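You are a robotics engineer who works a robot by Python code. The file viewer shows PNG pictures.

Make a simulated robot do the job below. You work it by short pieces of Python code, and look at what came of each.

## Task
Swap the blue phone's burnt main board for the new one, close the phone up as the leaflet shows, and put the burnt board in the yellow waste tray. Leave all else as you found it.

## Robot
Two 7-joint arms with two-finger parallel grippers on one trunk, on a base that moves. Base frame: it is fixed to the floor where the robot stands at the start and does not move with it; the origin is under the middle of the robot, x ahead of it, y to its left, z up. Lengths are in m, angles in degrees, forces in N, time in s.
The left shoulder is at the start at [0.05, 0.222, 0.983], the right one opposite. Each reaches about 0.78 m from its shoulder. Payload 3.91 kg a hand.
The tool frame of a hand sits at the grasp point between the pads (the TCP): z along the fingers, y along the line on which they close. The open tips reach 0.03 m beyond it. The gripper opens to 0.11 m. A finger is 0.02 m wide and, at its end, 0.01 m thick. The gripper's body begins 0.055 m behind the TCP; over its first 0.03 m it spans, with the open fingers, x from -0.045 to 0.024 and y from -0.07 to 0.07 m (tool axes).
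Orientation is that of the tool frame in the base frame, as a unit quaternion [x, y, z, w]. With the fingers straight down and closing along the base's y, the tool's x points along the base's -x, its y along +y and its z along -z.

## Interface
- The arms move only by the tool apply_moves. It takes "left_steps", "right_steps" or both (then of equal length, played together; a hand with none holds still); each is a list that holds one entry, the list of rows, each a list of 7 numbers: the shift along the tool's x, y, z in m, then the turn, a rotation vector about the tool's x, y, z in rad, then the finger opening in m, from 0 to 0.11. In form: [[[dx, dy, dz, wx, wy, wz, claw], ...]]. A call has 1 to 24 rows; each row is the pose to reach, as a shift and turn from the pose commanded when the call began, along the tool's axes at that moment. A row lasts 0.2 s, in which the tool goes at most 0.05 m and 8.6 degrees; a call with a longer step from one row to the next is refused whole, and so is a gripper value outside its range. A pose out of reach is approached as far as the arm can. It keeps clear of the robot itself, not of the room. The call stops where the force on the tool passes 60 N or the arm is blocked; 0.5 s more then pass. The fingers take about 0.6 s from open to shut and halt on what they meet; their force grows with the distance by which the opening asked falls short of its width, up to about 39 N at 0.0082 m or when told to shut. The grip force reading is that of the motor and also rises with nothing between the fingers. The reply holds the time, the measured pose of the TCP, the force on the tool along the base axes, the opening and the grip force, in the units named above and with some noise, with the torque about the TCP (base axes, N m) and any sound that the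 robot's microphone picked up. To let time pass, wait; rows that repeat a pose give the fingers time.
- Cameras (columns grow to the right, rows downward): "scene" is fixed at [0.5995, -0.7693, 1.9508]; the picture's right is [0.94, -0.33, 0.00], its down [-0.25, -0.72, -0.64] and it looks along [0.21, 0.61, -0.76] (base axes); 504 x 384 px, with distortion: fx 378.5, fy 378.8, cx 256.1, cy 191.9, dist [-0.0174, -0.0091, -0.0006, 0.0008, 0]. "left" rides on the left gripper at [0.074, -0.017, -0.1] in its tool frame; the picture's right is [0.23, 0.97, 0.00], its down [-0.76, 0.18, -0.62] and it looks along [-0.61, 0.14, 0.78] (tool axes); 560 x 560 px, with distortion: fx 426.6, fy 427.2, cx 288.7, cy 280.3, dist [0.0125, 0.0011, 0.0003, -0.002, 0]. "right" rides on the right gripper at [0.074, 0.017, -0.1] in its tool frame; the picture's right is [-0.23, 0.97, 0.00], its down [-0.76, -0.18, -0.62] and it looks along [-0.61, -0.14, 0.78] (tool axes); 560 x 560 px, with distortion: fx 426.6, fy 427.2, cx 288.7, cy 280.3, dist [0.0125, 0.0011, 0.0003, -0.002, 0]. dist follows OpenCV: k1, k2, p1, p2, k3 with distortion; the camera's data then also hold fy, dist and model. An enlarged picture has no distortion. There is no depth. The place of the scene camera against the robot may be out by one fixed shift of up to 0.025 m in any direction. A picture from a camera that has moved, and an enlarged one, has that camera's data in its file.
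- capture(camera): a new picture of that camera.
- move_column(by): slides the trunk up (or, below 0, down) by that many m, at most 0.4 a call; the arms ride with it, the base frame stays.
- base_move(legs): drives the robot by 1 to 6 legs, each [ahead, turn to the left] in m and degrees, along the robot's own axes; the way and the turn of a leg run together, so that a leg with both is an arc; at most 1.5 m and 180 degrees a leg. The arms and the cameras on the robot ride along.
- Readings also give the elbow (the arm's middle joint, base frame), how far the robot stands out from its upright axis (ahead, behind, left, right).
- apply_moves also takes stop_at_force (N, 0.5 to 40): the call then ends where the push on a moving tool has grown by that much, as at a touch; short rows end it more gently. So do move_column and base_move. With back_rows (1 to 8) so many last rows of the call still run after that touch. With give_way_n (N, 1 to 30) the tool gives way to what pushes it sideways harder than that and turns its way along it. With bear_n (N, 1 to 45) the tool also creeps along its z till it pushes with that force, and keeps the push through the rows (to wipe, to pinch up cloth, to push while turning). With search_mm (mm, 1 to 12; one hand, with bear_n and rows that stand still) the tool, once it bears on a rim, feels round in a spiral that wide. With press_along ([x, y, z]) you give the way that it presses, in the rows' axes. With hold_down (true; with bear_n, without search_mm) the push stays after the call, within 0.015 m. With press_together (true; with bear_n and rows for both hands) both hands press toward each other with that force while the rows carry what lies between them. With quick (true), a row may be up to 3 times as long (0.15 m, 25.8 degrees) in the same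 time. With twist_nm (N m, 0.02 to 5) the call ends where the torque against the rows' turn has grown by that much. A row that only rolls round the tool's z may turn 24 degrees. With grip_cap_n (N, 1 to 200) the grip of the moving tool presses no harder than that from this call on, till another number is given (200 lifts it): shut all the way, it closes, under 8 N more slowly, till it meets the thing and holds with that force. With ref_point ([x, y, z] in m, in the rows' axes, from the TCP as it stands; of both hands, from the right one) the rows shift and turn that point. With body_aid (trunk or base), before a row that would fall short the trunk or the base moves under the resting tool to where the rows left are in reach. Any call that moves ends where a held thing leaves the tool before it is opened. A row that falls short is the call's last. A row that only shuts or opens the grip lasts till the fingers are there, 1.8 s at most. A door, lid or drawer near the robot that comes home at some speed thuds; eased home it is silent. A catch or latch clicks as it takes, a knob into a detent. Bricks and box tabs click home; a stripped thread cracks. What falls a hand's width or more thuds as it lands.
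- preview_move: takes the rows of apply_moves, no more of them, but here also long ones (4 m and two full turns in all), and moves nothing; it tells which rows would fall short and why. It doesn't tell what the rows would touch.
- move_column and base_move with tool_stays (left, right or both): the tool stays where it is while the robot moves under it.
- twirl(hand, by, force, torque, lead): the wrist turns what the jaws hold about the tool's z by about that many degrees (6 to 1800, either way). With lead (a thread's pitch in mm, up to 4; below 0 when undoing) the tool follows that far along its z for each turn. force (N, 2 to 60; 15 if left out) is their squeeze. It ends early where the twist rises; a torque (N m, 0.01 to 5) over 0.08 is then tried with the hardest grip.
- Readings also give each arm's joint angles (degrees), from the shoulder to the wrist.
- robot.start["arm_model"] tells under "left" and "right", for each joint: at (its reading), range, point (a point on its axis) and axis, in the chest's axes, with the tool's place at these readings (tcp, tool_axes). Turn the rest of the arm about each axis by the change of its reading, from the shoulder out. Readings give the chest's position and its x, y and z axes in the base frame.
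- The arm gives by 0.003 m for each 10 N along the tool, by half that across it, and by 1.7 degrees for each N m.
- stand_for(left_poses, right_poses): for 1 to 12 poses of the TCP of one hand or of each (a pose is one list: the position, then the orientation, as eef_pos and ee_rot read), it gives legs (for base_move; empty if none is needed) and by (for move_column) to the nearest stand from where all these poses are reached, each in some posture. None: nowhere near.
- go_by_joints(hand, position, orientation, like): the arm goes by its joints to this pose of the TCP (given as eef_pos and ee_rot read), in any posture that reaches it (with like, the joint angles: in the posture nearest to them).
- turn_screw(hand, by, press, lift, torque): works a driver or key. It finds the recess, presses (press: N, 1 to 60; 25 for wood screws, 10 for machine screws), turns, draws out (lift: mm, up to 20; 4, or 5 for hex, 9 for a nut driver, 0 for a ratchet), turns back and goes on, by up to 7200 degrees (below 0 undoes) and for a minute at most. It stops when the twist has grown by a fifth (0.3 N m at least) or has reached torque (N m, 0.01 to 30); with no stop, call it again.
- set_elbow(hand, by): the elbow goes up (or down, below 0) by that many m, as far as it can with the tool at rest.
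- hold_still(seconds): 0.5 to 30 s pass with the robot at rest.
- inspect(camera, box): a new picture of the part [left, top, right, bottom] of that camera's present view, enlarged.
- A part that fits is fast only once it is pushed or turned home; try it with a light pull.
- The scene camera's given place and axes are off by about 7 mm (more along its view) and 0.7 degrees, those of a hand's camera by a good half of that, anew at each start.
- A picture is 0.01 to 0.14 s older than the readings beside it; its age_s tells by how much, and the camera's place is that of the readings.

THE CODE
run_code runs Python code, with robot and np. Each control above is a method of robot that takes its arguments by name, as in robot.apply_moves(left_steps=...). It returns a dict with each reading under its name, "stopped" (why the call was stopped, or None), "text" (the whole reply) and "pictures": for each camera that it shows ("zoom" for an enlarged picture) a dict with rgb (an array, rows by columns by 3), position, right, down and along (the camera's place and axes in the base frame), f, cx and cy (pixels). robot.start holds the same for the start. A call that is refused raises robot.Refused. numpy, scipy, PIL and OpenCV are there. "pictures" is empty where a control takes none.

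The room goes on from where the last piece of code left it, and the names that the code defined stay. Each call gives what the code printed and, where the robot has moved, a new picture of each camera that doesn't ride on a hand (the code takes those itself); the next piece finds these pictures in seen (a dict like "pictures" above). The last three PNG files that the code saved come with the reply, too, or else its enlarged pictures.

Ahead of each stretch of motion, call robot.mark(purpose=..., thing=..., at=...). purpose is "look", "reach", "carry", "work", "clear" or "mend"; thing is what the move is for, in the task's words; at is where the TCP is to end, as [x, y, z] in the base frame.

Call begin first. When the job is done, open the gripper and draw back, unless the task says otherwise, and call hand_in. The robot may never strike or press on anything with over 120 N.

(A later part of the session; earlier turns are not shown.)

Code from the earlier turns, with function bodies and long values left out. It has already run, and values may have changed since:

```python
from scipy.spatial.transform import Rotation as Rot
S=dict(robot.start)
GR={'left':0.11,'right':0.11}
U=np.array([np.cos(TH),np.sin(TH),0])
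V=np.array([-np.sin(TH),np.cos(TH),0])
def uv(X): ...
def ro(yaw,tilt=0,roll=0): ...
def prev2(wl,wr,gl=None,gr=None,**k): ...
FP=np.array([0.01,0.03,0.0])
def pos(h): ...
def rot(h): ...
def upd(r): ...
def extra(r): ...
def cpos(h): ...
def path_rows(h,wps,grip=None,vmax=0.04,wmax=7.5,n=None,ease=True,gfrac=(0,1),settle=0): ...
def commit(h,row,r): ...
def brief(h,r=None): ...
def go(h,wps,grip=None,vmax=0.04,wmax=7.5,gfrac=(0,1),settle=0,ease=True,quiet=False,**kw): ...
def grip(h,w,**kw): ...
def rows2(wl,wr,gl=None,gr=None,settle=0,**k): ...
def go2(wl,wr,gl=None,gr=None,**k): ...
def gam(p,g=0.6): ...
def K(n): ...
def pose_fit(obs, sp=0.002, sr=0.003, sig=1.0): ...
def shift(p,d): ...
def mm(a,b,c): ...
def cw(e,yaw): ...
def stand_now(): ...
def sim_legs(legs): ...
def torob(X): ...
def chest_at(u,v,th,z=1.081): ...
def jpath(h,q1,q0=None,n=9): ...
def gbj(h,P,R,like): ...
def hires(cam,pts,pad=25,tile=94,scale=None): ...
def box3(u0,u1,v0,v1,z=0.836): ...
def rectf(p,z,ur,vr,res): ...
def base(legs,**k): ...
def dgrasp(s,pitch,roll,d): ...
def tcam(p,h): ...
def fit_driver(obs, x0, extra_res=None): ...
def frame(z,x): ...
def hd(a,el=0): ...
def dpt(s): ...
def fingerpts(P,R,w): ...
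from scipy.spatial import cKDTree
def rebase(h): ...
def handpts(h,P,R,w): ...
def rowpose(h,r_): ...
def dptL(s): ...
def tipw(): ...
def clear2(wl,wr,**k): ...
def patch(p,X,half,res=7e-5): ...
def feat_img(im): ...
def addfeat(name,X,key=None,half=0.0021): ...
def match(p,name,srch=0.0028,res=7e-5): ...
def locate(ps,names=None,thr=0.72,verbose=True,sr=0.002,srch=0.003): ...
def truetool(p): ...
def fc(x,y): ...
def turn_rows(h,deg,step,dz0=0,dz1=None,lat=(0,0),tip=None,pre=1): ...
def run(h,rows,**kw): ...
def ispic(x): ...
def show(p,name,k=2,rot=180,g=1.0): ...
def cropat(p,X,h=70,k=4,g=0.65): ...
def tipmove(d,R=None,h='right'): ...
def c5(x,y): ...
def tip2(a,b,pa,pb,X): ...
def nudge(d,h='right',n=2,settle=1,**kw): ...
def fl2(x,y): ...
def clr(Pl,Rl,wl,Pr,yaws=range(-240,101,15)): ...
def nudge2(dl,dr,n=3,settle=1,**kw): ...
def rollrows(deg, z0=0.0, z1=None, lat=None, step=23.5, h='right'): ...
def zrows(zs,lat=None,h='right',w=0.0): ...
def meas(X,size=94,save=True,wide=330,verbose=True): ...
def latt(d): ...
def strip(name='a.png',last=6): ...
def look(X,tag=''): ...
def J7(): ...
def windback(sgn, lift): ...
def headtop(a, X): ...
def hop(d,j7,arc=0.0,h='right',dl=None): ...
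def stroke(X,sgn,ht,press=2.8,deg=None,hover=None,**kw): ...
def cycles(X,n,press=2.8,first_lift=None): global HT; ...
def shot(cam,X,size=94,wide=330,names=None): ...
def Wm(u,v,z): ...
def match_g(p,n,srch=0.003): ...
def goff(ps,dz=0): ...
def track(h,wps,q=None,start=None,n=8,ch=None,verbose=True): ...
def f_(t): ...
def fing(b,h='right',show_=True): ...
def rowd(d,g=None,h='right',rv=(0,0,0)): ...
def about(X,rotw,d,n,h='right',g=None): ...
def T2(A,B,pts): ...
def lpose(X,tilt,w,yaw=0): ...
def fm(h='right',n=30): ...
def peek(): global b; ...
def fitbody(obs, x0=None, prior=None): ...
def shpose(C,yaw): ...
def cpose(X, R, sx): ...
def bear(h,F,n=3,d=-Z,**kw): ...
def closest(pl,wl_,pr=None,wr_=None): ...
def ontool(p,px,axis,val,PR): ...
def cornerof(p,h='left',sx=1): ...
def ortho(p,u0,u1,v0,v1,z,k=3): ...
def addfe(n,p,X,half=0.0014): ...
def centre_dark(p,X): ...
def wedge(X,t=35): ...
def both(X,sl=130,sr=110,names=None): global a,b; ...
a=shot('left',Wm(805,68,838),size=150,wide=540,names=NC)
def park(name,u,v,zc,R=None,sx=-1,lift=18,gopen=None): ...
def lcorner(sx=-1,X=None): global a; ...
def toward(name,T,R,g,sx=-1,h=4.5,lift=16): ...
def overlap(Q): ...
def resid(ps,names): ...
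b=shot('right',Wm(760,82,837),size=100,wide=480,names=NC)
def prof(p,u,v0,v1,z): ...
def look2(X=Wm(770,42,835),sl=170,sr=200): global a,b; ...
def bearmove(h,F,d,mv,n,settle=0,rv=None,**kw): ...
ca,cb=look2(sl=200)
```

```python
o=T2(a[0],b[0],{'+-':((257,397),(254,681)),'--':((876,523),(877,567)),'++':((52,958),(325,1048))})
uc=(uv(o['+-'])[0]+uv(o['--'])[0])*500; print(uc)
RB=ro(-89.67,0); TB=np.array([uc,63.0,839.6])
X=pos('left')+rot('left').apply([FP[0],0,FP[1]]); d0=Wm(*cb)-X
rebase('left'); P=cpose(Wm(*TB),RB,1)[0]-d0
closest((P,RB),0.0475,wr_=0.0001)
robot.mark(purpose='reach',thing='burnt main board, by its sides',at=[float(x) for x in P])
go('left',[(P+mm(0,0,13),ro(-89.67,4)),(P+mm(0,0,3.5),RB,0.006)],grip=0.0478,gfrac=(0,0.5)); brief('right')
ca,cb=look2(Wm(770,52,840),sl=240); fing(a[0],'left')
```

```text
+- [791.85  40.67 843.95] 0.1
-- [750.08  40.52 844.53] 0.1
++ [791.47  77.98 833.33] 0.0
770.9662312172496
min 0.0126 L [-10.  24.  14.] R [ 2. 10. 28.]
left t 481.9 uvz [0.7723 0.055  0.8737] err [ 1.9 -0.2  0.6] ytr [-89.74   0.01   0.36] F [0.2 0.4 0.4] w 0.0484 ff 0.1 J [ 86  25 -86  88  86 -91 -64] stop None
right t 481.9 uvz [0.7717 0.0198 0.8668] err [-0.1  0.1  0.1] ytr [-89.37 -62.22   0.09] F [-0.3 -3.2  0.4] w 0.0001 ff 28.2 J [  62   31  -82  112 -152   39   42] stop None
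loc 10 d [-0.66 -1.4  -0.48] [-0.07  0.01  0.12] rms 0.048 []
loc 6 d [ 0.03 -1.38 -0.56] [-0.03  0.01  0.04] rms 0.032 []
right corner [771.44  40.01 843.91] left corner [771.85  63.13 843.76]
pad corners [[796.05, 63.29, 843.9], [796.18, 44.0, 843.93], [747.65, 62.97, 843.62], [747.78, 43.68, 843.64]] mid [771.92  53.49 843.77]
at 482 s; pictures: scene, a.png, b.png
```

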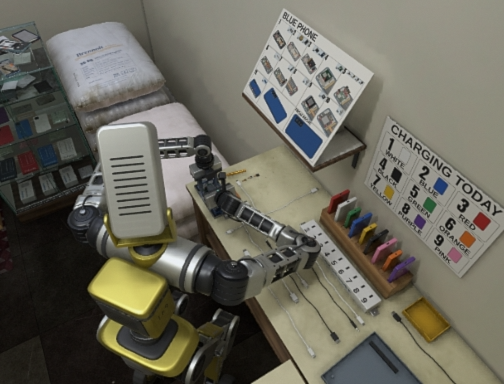

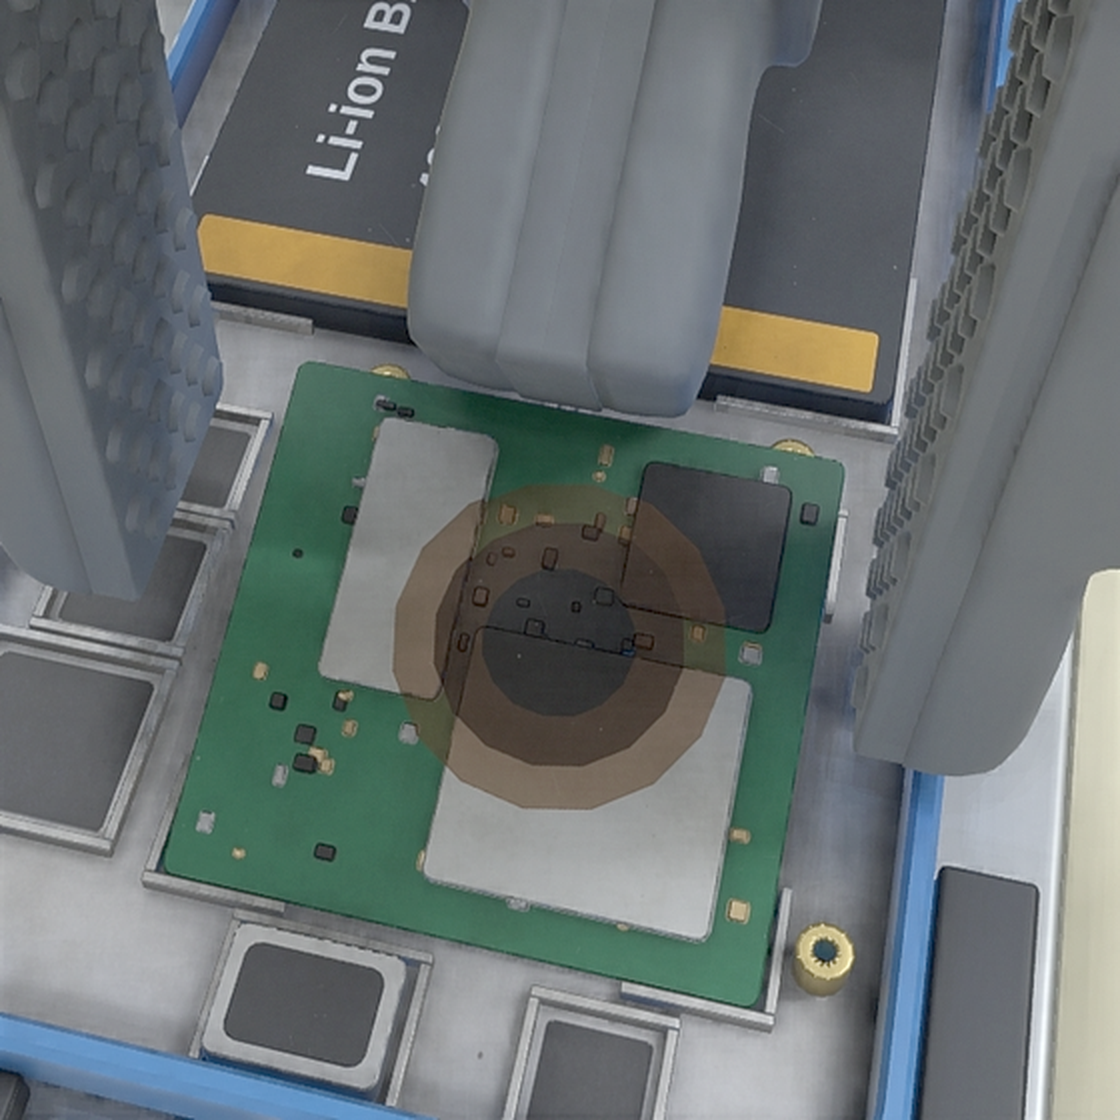

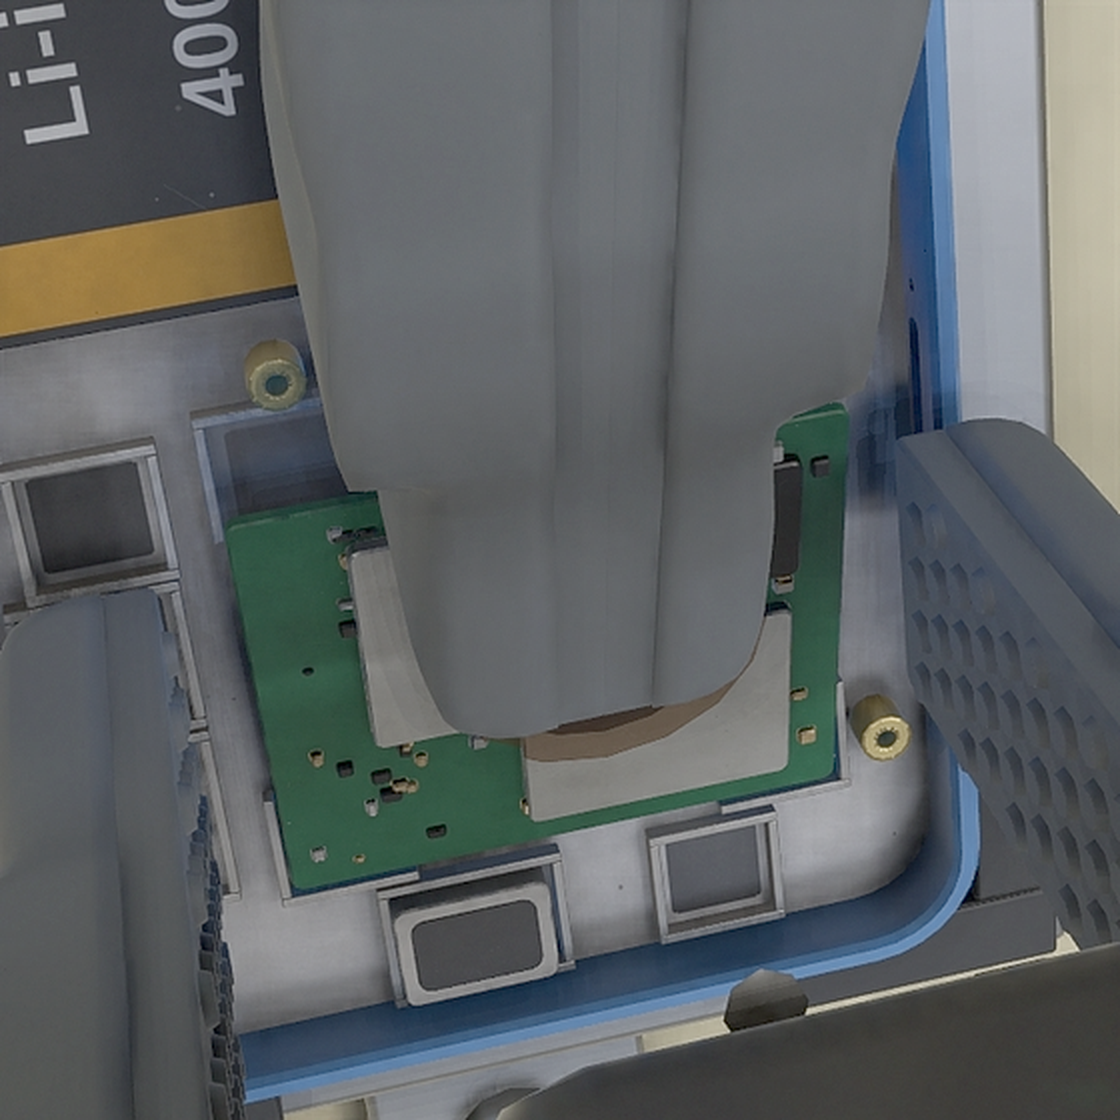

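```python
import inspect as _i
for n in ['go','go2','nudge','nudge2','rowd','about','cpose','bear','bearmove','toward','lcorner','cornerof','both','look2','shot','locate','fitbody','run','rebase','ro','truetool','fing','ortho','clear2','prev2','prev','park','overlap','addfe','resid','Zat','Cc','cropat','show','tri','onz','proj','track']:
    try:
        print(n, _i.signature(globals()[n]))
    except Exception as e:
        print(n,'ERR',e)
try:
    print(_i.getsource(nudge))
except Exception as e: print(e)
print(S.keys())
for h in ['left','right']:
    print(h, np.round(mm(pos(h)),2), np.round(mm(cpos(h)),2), GR[h])
```

```text
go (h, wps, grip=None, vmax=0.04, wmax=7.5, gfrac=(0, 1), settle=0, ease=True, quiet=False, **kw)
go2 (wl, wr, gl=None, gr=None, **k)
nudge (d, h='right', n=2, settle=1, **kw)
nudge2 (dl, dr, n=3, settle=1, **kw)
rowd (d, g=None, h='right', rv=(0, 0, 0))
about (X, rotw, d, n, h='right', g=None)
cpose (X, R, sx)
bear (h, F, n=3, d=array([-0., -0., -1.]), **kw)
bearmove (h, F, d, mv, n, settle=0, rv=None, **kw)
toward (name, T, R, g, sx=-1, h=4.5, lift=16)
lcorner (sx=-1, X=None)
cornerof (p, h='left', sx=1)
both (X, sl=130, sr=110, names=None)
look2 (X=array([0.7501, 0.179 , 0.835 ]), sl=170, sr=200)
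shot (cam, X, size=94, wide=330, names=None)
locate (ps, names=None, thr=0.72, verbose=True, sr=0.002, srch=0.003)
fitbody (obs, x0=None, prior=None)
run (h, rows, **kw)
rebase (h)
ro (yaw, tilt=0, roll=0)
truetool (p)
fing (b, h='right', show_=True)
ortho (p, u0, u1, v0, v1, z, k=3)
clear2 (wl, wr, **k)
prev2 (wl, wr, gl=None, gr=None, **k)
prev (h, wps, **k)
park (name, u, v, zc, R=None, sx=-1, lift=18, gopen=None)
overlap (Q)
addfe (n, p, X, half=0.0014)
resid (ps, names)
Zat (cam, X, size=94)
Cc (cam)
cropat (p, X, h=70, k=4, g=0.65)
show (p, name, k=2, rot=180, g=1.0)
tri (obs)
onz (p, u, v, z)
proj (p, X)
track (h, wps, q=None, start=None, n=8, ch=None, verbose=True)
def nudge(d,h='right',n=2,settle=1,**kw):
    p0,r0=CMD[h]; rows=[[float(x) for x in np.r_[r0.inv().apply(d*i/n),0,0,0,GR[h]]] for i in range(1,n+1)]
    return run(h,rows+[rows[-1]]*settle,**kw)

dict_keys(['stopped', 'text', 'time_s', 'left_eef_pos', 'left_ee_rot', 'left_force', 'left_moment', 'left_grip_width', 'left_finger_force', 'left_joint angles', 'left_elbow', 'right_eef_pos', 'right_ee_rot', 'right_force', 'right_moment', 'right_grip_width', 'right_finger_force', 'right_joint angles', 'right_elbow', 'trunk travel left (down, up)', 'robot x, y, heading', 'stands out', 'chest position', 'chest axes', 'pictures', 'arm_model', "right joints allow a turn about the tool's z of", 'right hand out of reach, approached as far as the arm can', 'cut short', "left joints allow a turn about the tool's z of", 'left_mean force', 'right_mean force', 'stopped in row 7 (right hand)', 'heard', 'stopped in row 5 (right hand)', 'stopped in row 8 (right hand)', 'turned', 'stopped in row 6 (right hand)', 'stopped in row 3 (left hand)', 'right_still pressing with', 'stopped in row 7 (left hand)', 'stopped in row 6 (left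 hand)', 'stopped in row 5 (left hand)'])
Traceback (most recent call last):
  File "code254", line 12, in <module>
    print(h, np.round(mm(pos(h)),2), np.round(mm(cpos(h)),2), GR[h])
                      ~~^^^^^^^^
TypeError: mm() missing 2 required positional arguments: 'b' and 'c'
at 482 s; pictures: none, as the robot has not moved
```

```python
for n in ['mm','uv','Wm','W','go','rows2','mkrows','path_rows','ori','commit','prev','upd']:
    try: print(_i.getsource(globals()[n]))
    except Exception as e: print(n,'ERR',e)
for h in ['left','right']:
    print(h, np.round(uv(pos(h))*1000,2), np.round(uv(cpos(h))*1000,2), GR[h])
c=both(Wm(771,58,838),170,200)
print(FP)
```

```text
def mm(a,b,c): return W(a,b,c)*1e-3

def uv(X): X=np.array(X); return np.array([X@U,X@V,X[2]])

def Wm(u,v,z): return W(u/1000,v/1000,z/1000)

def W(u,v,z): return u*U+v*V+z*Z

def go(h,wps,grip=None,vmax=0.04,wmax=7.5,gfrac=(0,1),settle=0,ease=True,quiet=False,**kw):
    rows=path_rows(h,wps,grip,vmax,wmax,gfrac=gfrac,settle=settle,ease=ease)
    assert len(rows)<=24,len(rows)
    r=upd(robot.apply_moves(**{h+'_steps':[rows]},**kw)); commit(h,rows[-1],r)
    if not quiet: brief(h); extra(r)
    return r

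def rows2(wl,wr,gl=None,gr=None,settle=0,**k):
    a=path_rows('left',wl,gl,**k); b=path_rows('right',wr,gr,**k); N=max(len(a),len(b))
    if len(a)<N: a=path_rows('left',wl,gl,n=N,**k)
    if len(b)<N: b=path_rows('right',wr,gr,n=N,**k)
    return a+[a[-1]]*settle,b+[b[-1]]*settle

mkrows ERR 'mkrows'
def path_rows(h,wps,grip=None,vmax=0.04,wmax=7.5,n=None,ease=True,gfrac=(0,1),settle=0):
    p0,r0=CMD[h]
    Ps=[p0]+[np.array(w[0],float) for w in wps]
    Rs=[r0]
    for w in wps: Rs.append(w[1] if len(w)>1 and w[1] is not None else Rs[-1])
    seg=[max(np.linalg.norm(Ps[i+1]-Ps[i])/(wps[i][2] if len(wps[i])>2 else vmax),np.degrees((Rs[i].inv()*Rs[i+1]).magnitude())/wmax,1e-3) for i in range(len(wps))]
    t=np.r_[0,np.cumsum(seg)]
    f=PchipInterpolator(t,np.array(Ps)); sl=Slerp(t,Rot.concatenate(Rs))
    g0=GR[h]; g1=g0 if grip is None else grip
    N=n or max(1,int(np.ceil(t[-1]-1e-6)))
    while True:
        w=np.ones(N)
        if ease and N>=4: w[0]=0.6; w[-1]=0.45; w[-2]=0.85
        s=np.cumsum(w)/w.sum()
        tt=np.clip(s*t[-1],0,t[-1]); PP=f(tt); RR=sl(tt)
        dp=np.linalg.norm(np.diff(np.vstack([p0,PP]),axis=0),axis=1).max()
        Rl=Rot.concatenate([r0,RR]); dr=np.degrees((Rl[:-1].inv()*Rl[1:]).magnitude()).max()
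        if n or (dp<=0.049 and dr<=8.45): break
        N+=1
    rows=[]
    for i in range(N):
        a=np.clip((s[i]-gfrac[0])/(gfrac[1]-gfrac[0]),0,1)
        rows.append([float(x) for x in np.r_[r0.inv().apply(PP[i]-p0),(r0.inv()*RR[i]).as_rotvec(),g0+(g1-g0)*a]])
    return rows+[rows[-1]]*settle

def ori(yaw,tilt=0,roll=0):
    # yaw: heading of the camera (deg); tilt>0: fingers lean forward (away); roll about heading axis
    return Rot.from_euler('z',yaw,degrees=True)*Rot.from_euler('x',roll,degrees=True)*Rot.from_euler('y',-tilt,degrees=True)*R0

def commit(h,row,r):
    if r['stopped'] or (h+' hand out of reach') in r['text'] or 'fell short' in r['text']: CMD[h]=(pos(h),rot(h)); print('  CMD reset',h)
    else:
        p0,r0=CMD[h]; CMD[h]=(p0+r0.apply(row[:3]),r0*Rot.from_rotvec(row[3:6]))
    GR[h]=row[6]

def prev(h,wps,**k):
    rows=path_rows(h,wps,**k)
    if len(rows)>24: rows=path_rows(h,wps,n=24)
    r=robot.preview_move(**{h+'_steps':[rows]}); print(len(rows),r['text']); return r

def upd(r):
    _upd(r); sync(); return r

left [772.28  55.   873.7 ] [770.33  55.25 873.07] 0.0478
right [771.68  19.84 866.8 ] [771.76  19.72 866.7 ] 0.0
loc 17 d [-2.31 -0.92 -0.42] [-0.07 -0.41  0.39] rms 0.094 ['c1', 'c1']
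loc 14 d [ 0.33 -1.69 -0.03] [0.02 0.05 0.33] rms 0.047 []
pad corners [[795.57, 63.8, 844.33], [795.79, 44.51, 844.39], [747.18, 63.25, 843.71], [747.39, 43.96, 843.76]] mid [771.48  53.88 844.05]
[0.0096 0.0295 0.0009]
at 482 s; pictures: a.png, b.png
```

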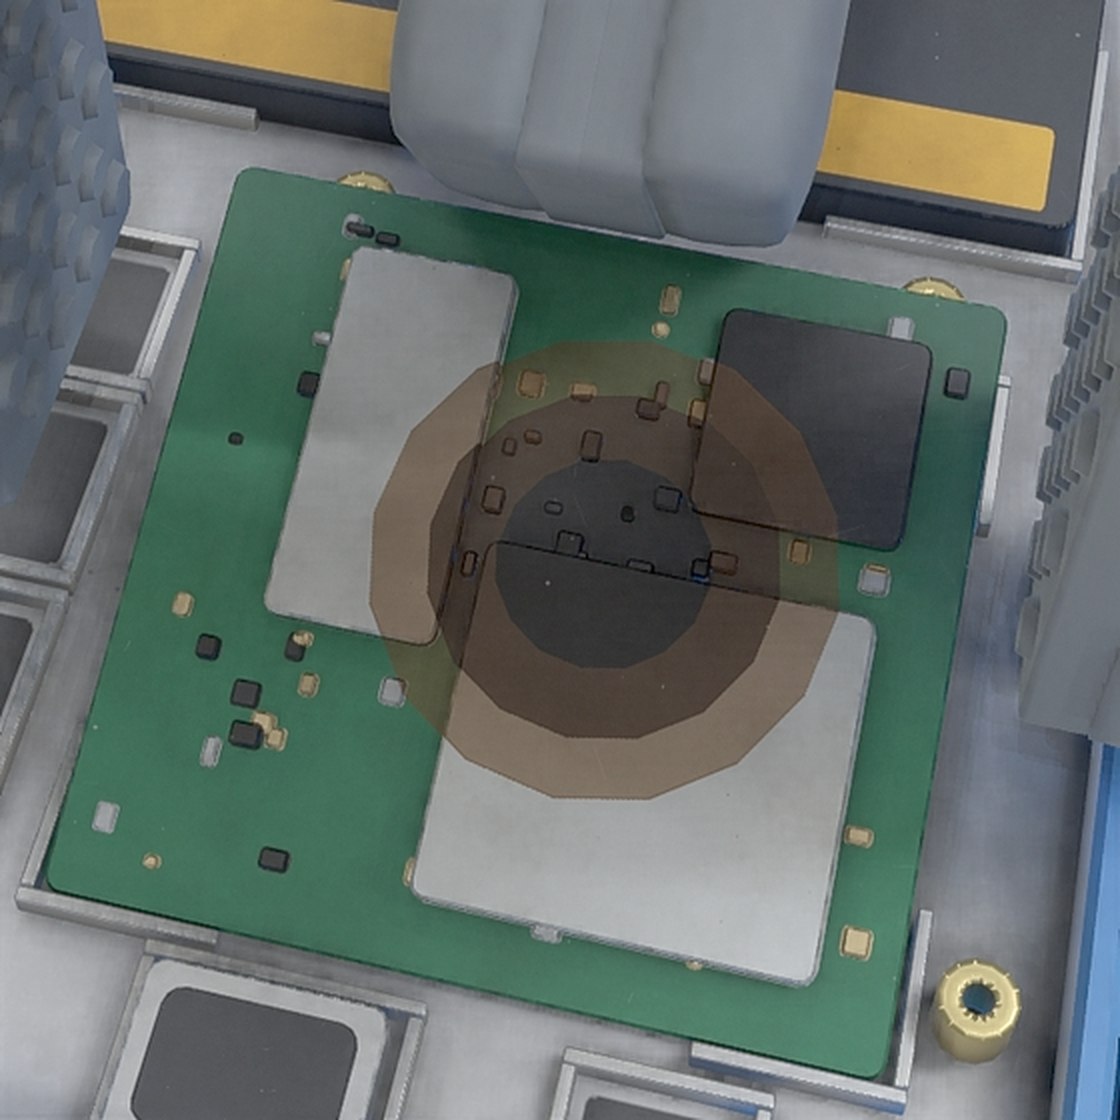

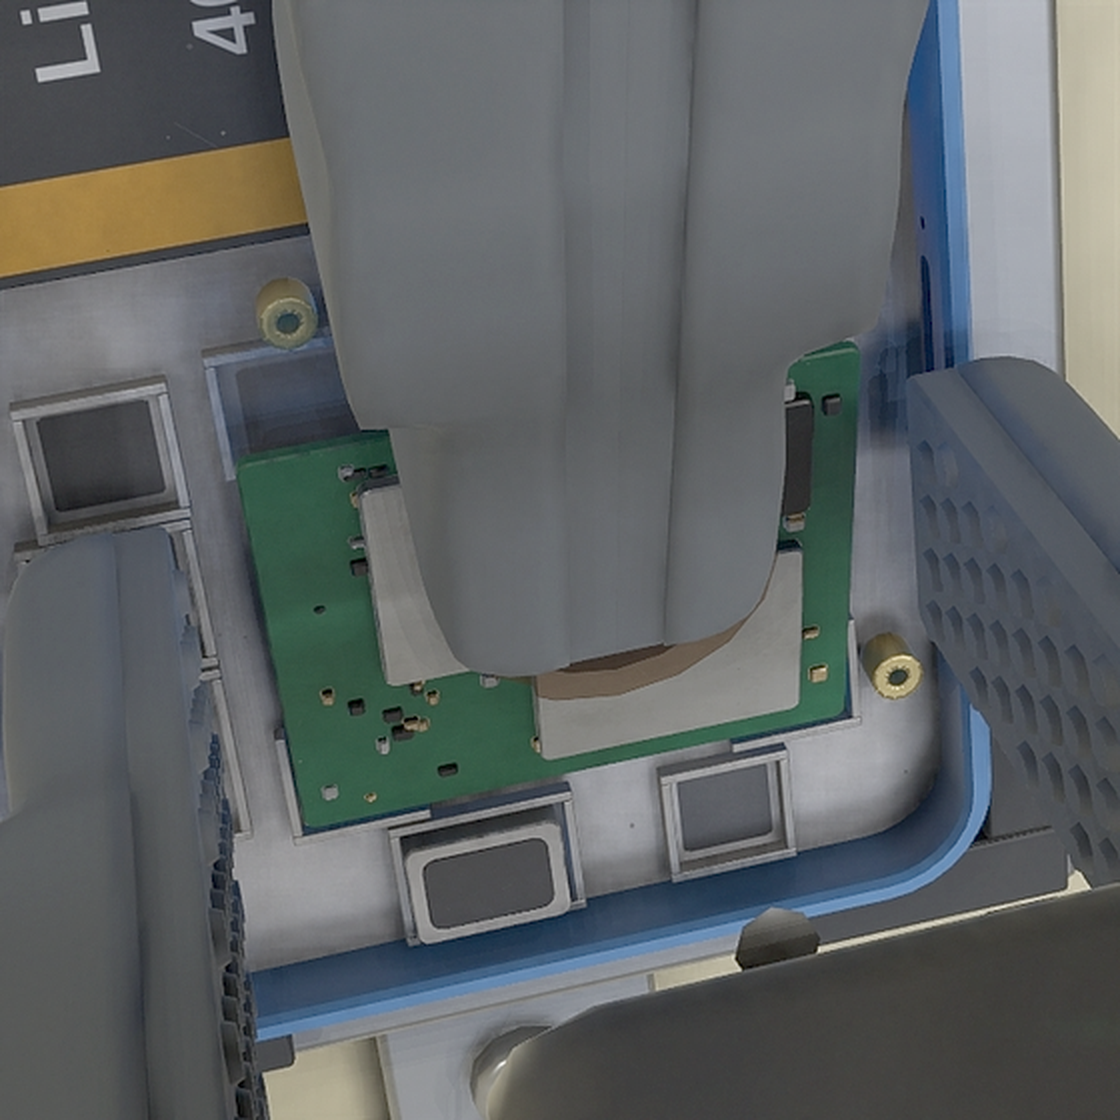

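```python
robot.mark(purpose='reach',thing='burnt main board',at=[float(x) for x in pos('left')+mm(0,0,-4.3)])
nudge(mm(0.3,0,-4.0),'left',n=3,settle=1,stop_at_force=4)
c=both(Wm(771,58,838),170,200)
```

```text
left t 482.9 uvz [0.7731 0.0541 0.8691] err [ 2.5 -1.1  0. ] ytr [-89.69   0.03   0.37] F [0.2 1.  0.2] w 0.0484 ff 0.1 J [ 85  25 -87  88  86 -91 -64] stop None
  M [-0.01, -0.02, 0.03]
loc 17 d [-1.97 -0.76 -0.11] [-0.09 -0.33  0.33] rms 0.093 ['c1', 'c1']
loc 12 d [ 0.24 -1.8  -0.04] [0.05 0.03 0.33] rms 0.057 []
pad corners [[796.54, 63.05, 839.99], [796.75, 43.76, 840.05], [748.14, 62.51, 839.42], [748.36, 43.22, 839.48]] mid [772.45  53.14 839.74]
at 483 s; pictures: scene, a.png, b.png
```

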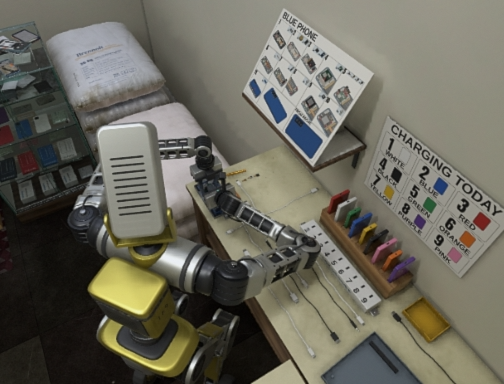

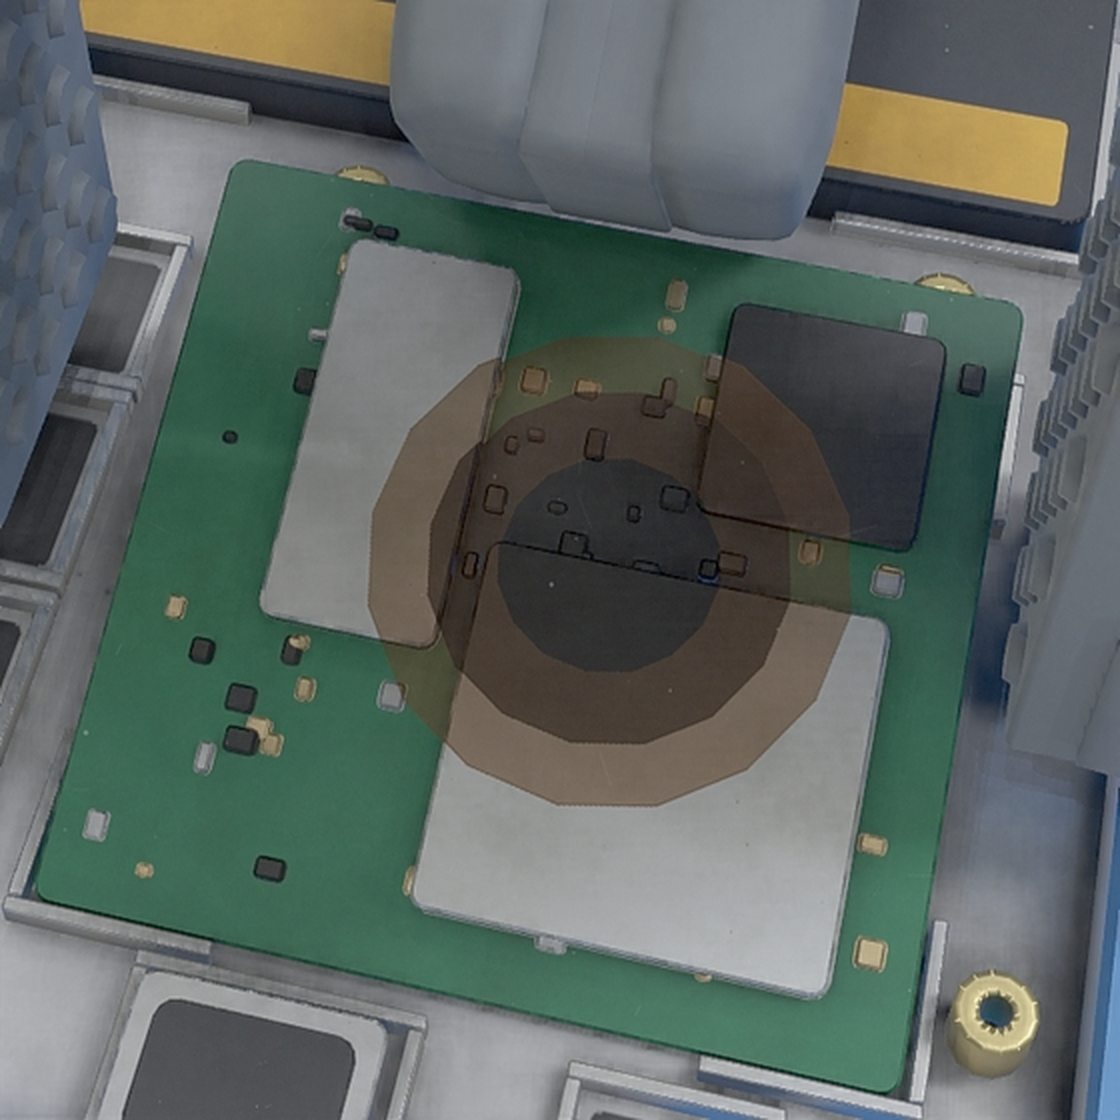

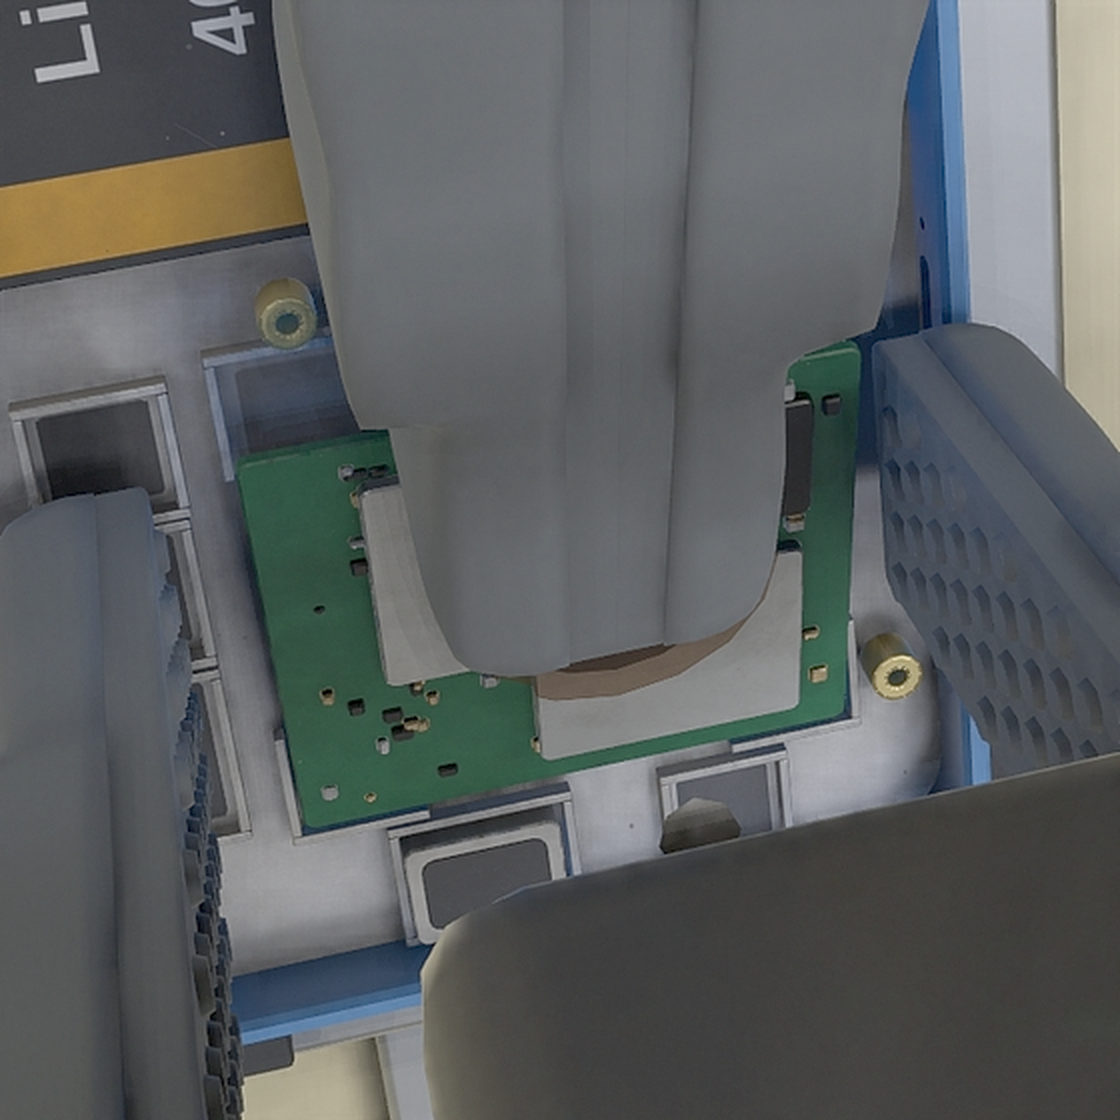

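```python
robot.mark(purpose='reach',thing='burnt main board',at=[float(x) for x in pos('left')])
rows=[rowd(mm(0,0,0),g,'left') for g in (0.0445,0.042,0.040,0.039,0.039,0.039)]
run('left',rows)
c=both(Wm(771,58,838),170,200)
```

```text
left t 484.4 uvz [0.7716 0.0548 0.8695] err [ 1.  -0.4  0.4] ytr [-89.75  -0.06  -0.22] F [-3.7 -0.2  0.7] w 0.0413 ff 8.9 J [ 85  25 -87  87  86 -91 -64] stop None
  > left_mean force: [-2.36, -0.64, 0.42]
  > right_mean force: [1.34, -2.41, 0.65]
  M [0.03, 0.06, 0.01]
loc 18 d [-1.91 -1.69 -0.1 ] [ 0.04 -0.37  0.37] rms 0.124 ['y3', 'c0', 'y3', 'c0', 'c1']
loc 11 d [ 0.3  -1.62 -0.11] [0.01 0.07 0.31] rms 0.053 []
pad corners [[791.42, 63.07, 840.06], [791.62, 43.78, 840.05], [750.12, 62.62, 839.95], [750.33, 43.33, 839.94]] mid [770.87  53.2  840.  ]
at 484 s; pictures: scene, a.png, b.png
```

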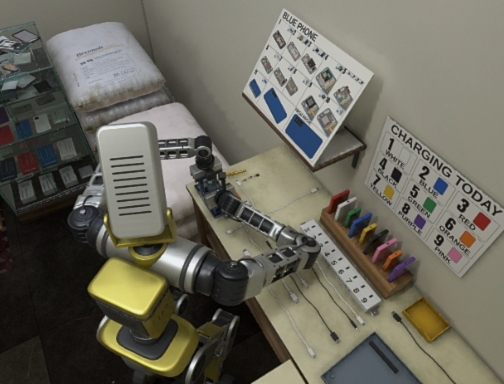

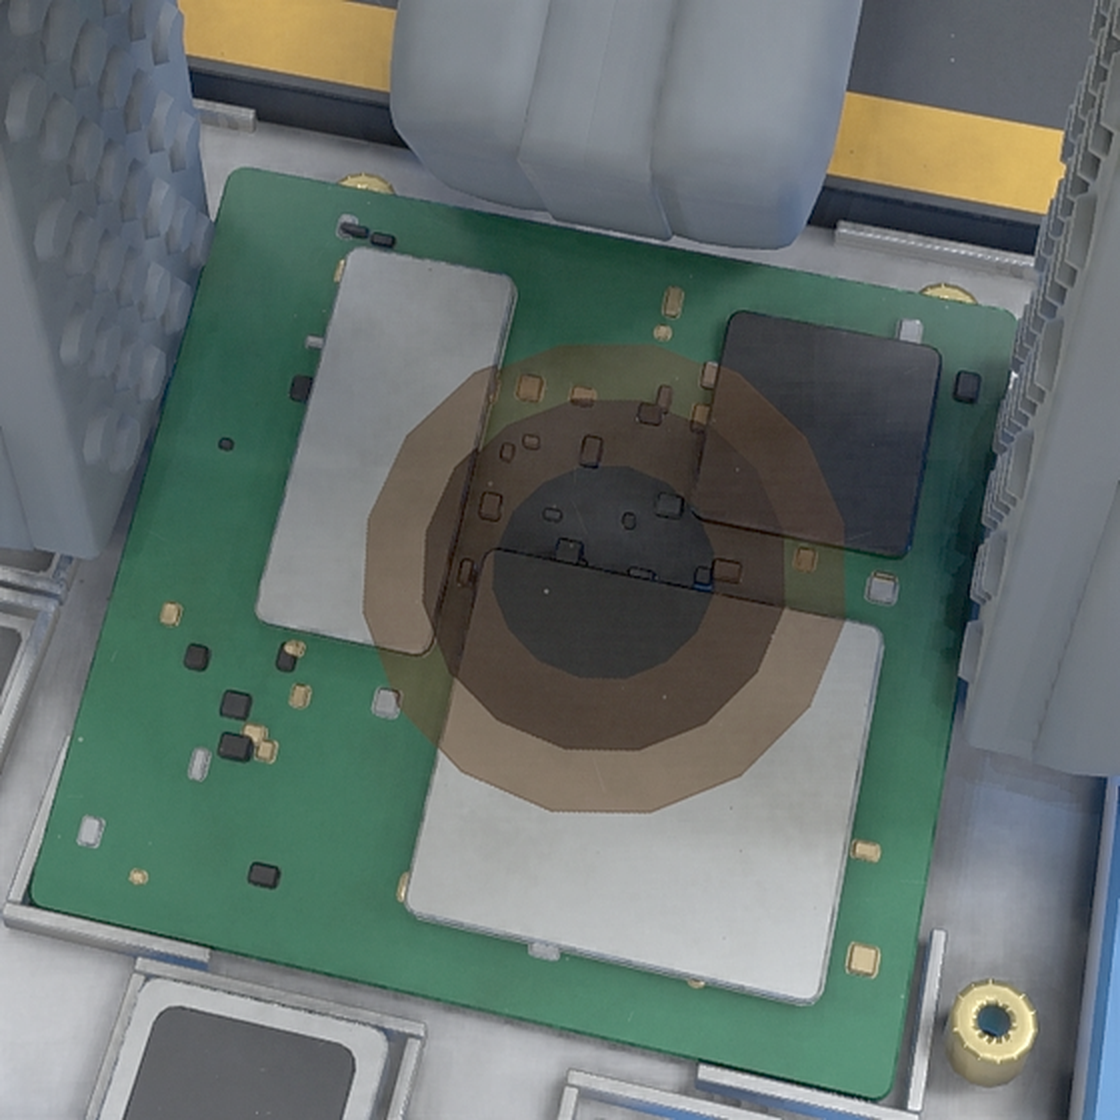

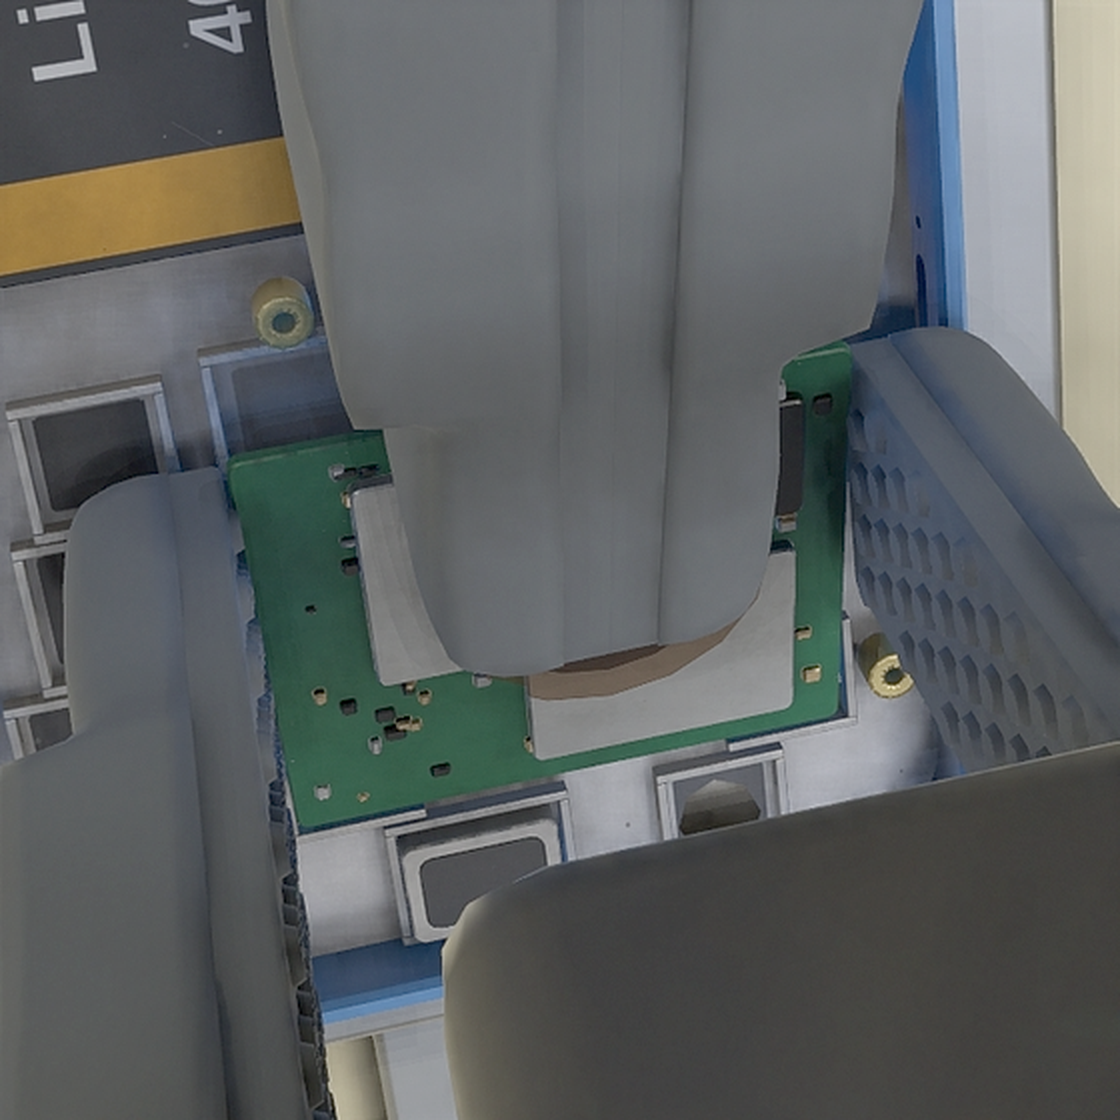

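```python
PL,RL=truetool(a[0])
# board frame now (PCB top plane, origin at its centre)
e0=(Wm(791.85,40.7,844.0)+Wm(750.1,40.5,844.5))/2; e1=Wm(770.8,78.3,833.4)
bv=(e1-e0)/np.linalg.norm(e1-e0); bu=U-bv*(U@bv); bu/=np.linalg.norm(bu); bn=np.cross(bu,bv)
print(np.linalg.norm(e1-e0), np.degrees(np.arcsin(bv[2])))
BL=dict(c=RL.inv().apply((e0+e1)/2-PL),bu=RL.inv().apply(bu),bv=RL.inv().apply(bv),bn=RL.inv().apply(bn))
print({k:np.round(v,4) for k,v in BL.items()})
print(robot.start['arm_model']['left'].keys() if isinstance(robot.start['arm_model']['left'],dict) else None)
print([j['range'] for j in robot.start['arm_model']['left']['joints']] if 'joints' in robot.start['arm_model']['left'] else robot.start['arm_model']['left'])
def ho_pair(Pl,Rl,rel=62,d=0.007,back=0.0088):
    # right pose that pinches the free end of the board
    c=Pl+Rl.apply(BL['c']); bv_=Rl.apply(BL['bv']); bn_=Rl.apply(BL['bn'])
    s0=(0.010-BL['c'][0])/BL['bv'][0]   # where the board passes the left pad's side
    X=c+bv_*(s0+back)-bn_*d
    t=np.radians(rel); z=-bv_*np.sin(t)-bn_*np.cos(t); x=-bv_*np.cos(t)+bn_*np.sin(t); R=Rot.from_matrix(np.c_[x,np.cross(z,x),z])
    return X-R.apply([-0.010,0,0.030]),R,s0
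for yl,tl in [(45,-25),(60,-25),(75,-25),(60,-35),(45,-35),(30,-35)]:
    Pl=Wm(775,0,915); Rl=ro(yl,tl); Pr,Rr,s0=ho_pair(Pl,Rl)
    print('----',yl,tl,s0, uv(Pr).round(3))
    track('left',[(pos('left')+mm(0,0,30),rot('left')),(Wm(775,30,915),ro((yl-90)/2,tl/3)),(Pl,Rl)])
    track('right',[(Pr-Rr.apply([0,0,0.04]),Rr),(Pr,Rr)])
    closest((Pl,Rl),0.0413,(Pr,Rr),0.0413)
```

```text
0.039230640129878015 -16.055570213371773
{'c': array([0.0062, 0.0001, 0.0307]), 'bu': array([-0.0065,  1.    ,  0.0039]), 'bv': array([0.9608, 0.0051, 0.2772]), 'bn': array([ 0.2771,  0.0055, -0.9608])}
dict_keys(['at', 'range', 'point', 'axis', 'slides', 'tcp', 'tool_axes'])
{'at': [-13.82, 137.46, 43.01, 108.34, 139.91, -91.93, 43.74], 'range': [[-66.0, 170.0], [-23.0, 147.0], [-147.0, 147.0], [2.0, 144.0], [-164.0, 164.0], [-115.0, 115.0], [-172.0, 172.0]], 'point': [[0.05, 0.1578, 0.0], [0.05, 0.2222, 0.0], [0.0657, 0.2826, 0.0639], [0.1188, 0.4134, 0.2184], [0.1939, 0.3595, 0.2368], [0.3355, 0.2244, 0.2435], [0.3356, 0.2244, 0.1885]], 'axis': [[0.0, -1.0, 0.0], [0.9711, 0.0, -0.2388], [-0.176, -0.6761, -0.7155], [0.5443, 0.5388, -0.643], [-0.7232, 0.6898, -0.0342], [-0.6902, -0.7236, -0.0007], [-0.0008, -0.0002, 1.0]], 'slides': [False, False, False, False, False, False, False], 'tcp': [0.3357, 0.2245, 0.0535], 'tool_axes': [[-1.0, -0.0016, -0.0008], [-0.0016, 1.0, 0.0002], [0.0008, 0.0002, -1.0]]}
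---- 45 -25 0.0039053223086085334 [ 0.739 -0.035  0.911]
left [0.772 0.055 0.9  ] J [ 88  25 -85  87  88 -95 -65] err 0.0 elb [0.5  0.16 1.07] wr [0.77 0.05 1.09]
left [0.775 0.03  0.915] J [  91   17  -86   82   91 -103    5] err 0.0 elb [0.54 0.14 1.08] wr [0.8  0.02 1.1 ]
left [0.775 0.    0.915] J [  88   13  -84   67  109 -106   66] err 0.0 elb [0.55 0.12 1.07] wr [0.83 0.06 1.09]
right [ 0.716 -0.058  0.935] J [  83    9  -91  129 -148  109  101] err 0.013 elb [ 0.86 -0.3   1.04] wr [ 0.61 -0.16  1.05]
right [ 0.739 -0.035  0.911] J [  82   11  -94  124 -152  102   99] err 0.0 elb [ 0.87 -0.31  1.03] wr [ 0.63 -0.14  1.02]
min 0.0023 L [10. 31. 22.] R [ 10. -31.  30.]
---- 60 -25 0.0039053223086085334 [ 0.75  -0.043  0.911]
left [0.772 0.055 0.9  ] J [ 88  25 -85  87  88 -95 -65] err 0.0 elb [0.5  0.16 1.07] wr [0.77 0.05 1.09]
left [0.775 0.03  0.915] J [  91   17  -86   81   92 -103   12] err 0.0 elb [0.54 0.14 1.08] wr [0.8  0.02 1.1 ]
left [0.775 0.    0.915] J [  87   17  -82   72  110 -100   81] err 0.0 elb [0.54 0.14 1.06] wr [0.82 0.07 1.09]
right [ 0.733 -0.071  0.935] J [  63   21  -75  137 -159  100   71] err 0.0 elb [ 0.87 -0.37  0.95] wr [ 0.66 -0.2   1.05]
right [ 0.75  -0.043  0.911] J [  63   22  -78  129 -161   92   70] err 0.0 elb [ 0.87 -0.37  0.95] wr [ 0.67 -0.17  1.02]
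min 0.0023 L [10. 31. 22.] R [ 10. -31.  30.]
---- 75 -25 0.0039053223086085334 [ 0.762 -0.048  0.911]
left [0.772 0.055 0.9  ] J [ 88  25 -85  87  88 -95 -65] err 0.0 elb [0.5  0.16 1.07] wr [0.77 0.05 1.09]
left [0.775 0.03  0.915] J [  91   17  -86   80   93 -102   19] err 0.0 elb [0.54 0.14 1.08] wr [0.8  0.03 1.1 ]
left [0.775 0.    0.915] J [ 86  22 -81  77 110 -94  96] err 0.0 elb [0.52 0.15 1.06] wr [0.8  0.08 1.09]
right [ 0.753 -0.079  0.935] J [  68   37  -75  138 -147   76   60] err 0.0 elb [ 0.9  -0.44  0.98] wr [ 0.71 -0.23  1.05]
right [ 0.762 -0.048  0.911] J [  66   33  -78  130 -151   72   58] err 0.0 elb [ 0.89 -0.42  0.97] wr [ 0.72 -0.19  1.02]
min 0.0023 L [10. 31. 22.] R [ 10. -31.  30.]
---- 60 -35 0.0039053223086085334 [ 0.75  -0.043  0.92 ]
left [0.772 0.055 0.9  ] J [ 88  25 -85  87  88 -95 -65] err 0.0 elb [0.5  0.16 1.07] wr [0.77 0.05 1.09]
left [0.775 0.03  0.915] J [  91   15  -87   78   93 -105   11] err 0.0 elb [0.54 0.13 1.08] wr [0.81 0.02 1.1 ]
left [0.775 0.    0.915] J [  85   15  -82   63  117 -104   76] err 0.0 elb [0.54 0.13 1.05] wr [0.83 0.09 1.07]
right [ 0.736 -0.067  0.949] J [  72   20  -72  131 -139  101   73] err 0.0 elb [ 0.88 -0.35  0.99] wr [ 0.67 -0.18  1.09]
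right [ 0.75  -0.043  0.92 ] J [  70   20  -76  126 -144   95   70] err 0.0 elb [ 0.88 -0.35  0.98] wr [ 0.68 -0.16  1.06]
min 0.0023 L [10. 31. 22.] R [ 10. -31.  30.]
---- 45 -35 0.0039053223086085334 [ 0.739 -0.035  0.92 ]
left [0.772 0.055 0.9  ] J [ 88  25 -85  87  88 -95 -65] err 0.0 elb [0.5  0.16 1.07] wr [0.77 0.05 1.09]
left [0.775 0.03  0.915] J [  92   15  -87   79   92 -105    5] err 0.0 elb [0.55 0.13 1.08] wr [0.81 0.02 1.1 ]
left [0.775 0.    0.915] J [  87   10  -86   57  116 -111   61] err 0.0 elb [0.57 0.11 1.06] wr [0.85 0.08 1.07]
right [ 0.72  -0.054  0.949] J [  78    9  -78  125 -139  112   91] err 0.0 elb [ 0.86 -0.3   1.02] wr [ 0.63 -0.15  1.09]
right [ 0.739 -0.035  0.92 ] J [  76   11  -82  120 -144  105   89] err 0.0 elb [ 0.86 -0.31  1.01] wr [ 0.65 -0.13  1.06]
min 0.0023 L [10. 31. 22.] R [ 10. -31.  30.]
---- 30 -35 0.0039053223086085334 [ 0.731 -0.025  0.92 ]
left [0.772 0.055 0.9  ] J [ 88  25 -85  87  88 -95 -65] err 0.0 elb [0.5  0.16 1.07] wr [0.77 0.05 1.09]
left [0.775 0.03  0.915] J [  92   15  -87   80   91 -105   -2] err 0.0 elb [0.54 0.13 1.08] wr [0.81 0.01 1.1 ]
left [0.775 0.    0.915] J [  93    4  -99   52  121 -112   44] err 0.0 elb [0.58 0.09 1.09] wr [0.87 0.05 1.07]
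right [ 0.708 -0.038  0.949] J [  92    0  -88  115 -126  112  114] err 0.0 elb [ 0.84 -0.26  1.08] wr [ 0.59 -0.1   1.09]
right [ 0.731 -0.025  0.92 ] J [  89    2  -93  112 -131  106  111] err 0.0 elb [ 0.85 -0.27  1.07] wr [ 0.62 -0.09  1.06]
min 0.0023 L [10. 31. 22.] R [ 10. -31.  30.]
at 484 s; pictures: none, as the robot has not moved
```

```python
Pl=Wm(775,0,905); Rl=ro(75,-25); Pr,Rr,s0=ho_pair(Pl,Rl,rel=64)
def closest_body(pl,wl_,pr,wr_):
    HR=handpts('right',*pr,wr_); HL=handpts('left',*pl,wl_)
    zl=pl[1].inv().apply(HL-pl[0])[:,2]; HL=HL[zl<-0.05]
    d,i=cKDTree(HR).query(HL); j=d.argmin(); print('body min',d[j].round(4),'L',(pl[1].inv().apply(HL[j]-pl[0])*1000).round(),'R',(pr[1].inv().apply(HR[i[j]]-pr[0])*1000).round())
closest_body((Pl,Rl),0.0413,(Pr,Rr),0.052)
rebase('right')
p0=cpos('left'); pr0=pos('right')
wl=[(p0+mm(0,0,1),None,0.0008),(p0+mm(0,-1,16),None,0.012),(p0+mm(0,-8,32),ro(-65,0)),(Wm(775,25,908),ro(0,-10)),(Pl,Rl)]
Ppre=Pr-Rr.apply([0,0,0.028])
wr=[(pr0+mm(0,-14,5),None,0.012),(pr0+mm(0,-55,25),ro(-92,-60),0.02),(Ppre+mm(-3,-25,12),ro(-101,-57),0.009),(Ppre,Rr,0.004)]
a_,b_=rows2(wl,wr,None,0.054,wmax=8.3); print(len(a_))
clear2(wl,wr,gr=0.054,wmax=8.3)
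print([np.round(uv(rowpose('right',r)[0])*1000).astype(int).tolist() for r in b_[:8]])
print([np.round(uv(rowpose('left',r)[0])*1000).astype(int).tolist() for r in a_[:8]])
```

```text
body min 0.0176 L [ 92.   1. -82.] R [ 92.  -1. -82.]
24
[(0.008, 0.839), (0.011, 0.842), (0.018, 0.856), (0.022, 0.863), (0.024, 0.868), (0.022, 0.871), (0.02, 0.872), (0.018, 0.873), (0.015, 0.874), (0.012, 0.875), (0.01, 0.875), (0.01, 0.876), (0.012, 0.876), (0.011, 0.877), (0.009, 0.876), (0.007, 0.876), (0.007, 0.875), (0.009, 0.875), (0.009, 0.875), (0.011, 0.874), (0.013, 0.874), (0.016, 0.874), (0.018, 0.874), (0.019, 0.874)]
[[772, 15, 868], [772, 5, 872], [772, -10, 879], [773, -26, 887], [771, -38, 893], [769, -47, 899], [767, -56, 904], [765, -65, 909]]
[[771, 55, 869], [771, 55, 872], [771, 54, 886], [771, 52, 893], [771, 50, 898], [771, 47, 901], [771, 45, 903], [771, 42, 904]]
at 484 s; pictures: none, as the robot has not moved
```

```python
def clear3(wl,wr,**k):
    a,b=rows2(wl,wr,**k); o=[]
    for ra,rb in zip(a,b):
        Pl_,Rl_=rowpose('left',ra); Pr_,Rr_=rowpose('right',rb); HR=handpts('right',Pr_,Rr_,rb[6])
        HL=handpts('left',Pl_,Rl_,ra[6]); o.append(int(round(cKDTree(HR).query(HL)[0].min()*1000)))
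    print(len(a),o)
clear3(wl,wr,gr=0.054,wmax=8.3)
r=prev2(wl,wr,None,0.054,wmax=8.3)
```

```text
24 [8, 11, 24, 35, 40, 40, 41, 44, 47, 49, 48, 47, 48, 49, 51, 53, 52, 49, 47, 44, 42, 38, 34, 30]
24 every row is in reach
at 484 s; pictures: scene
```

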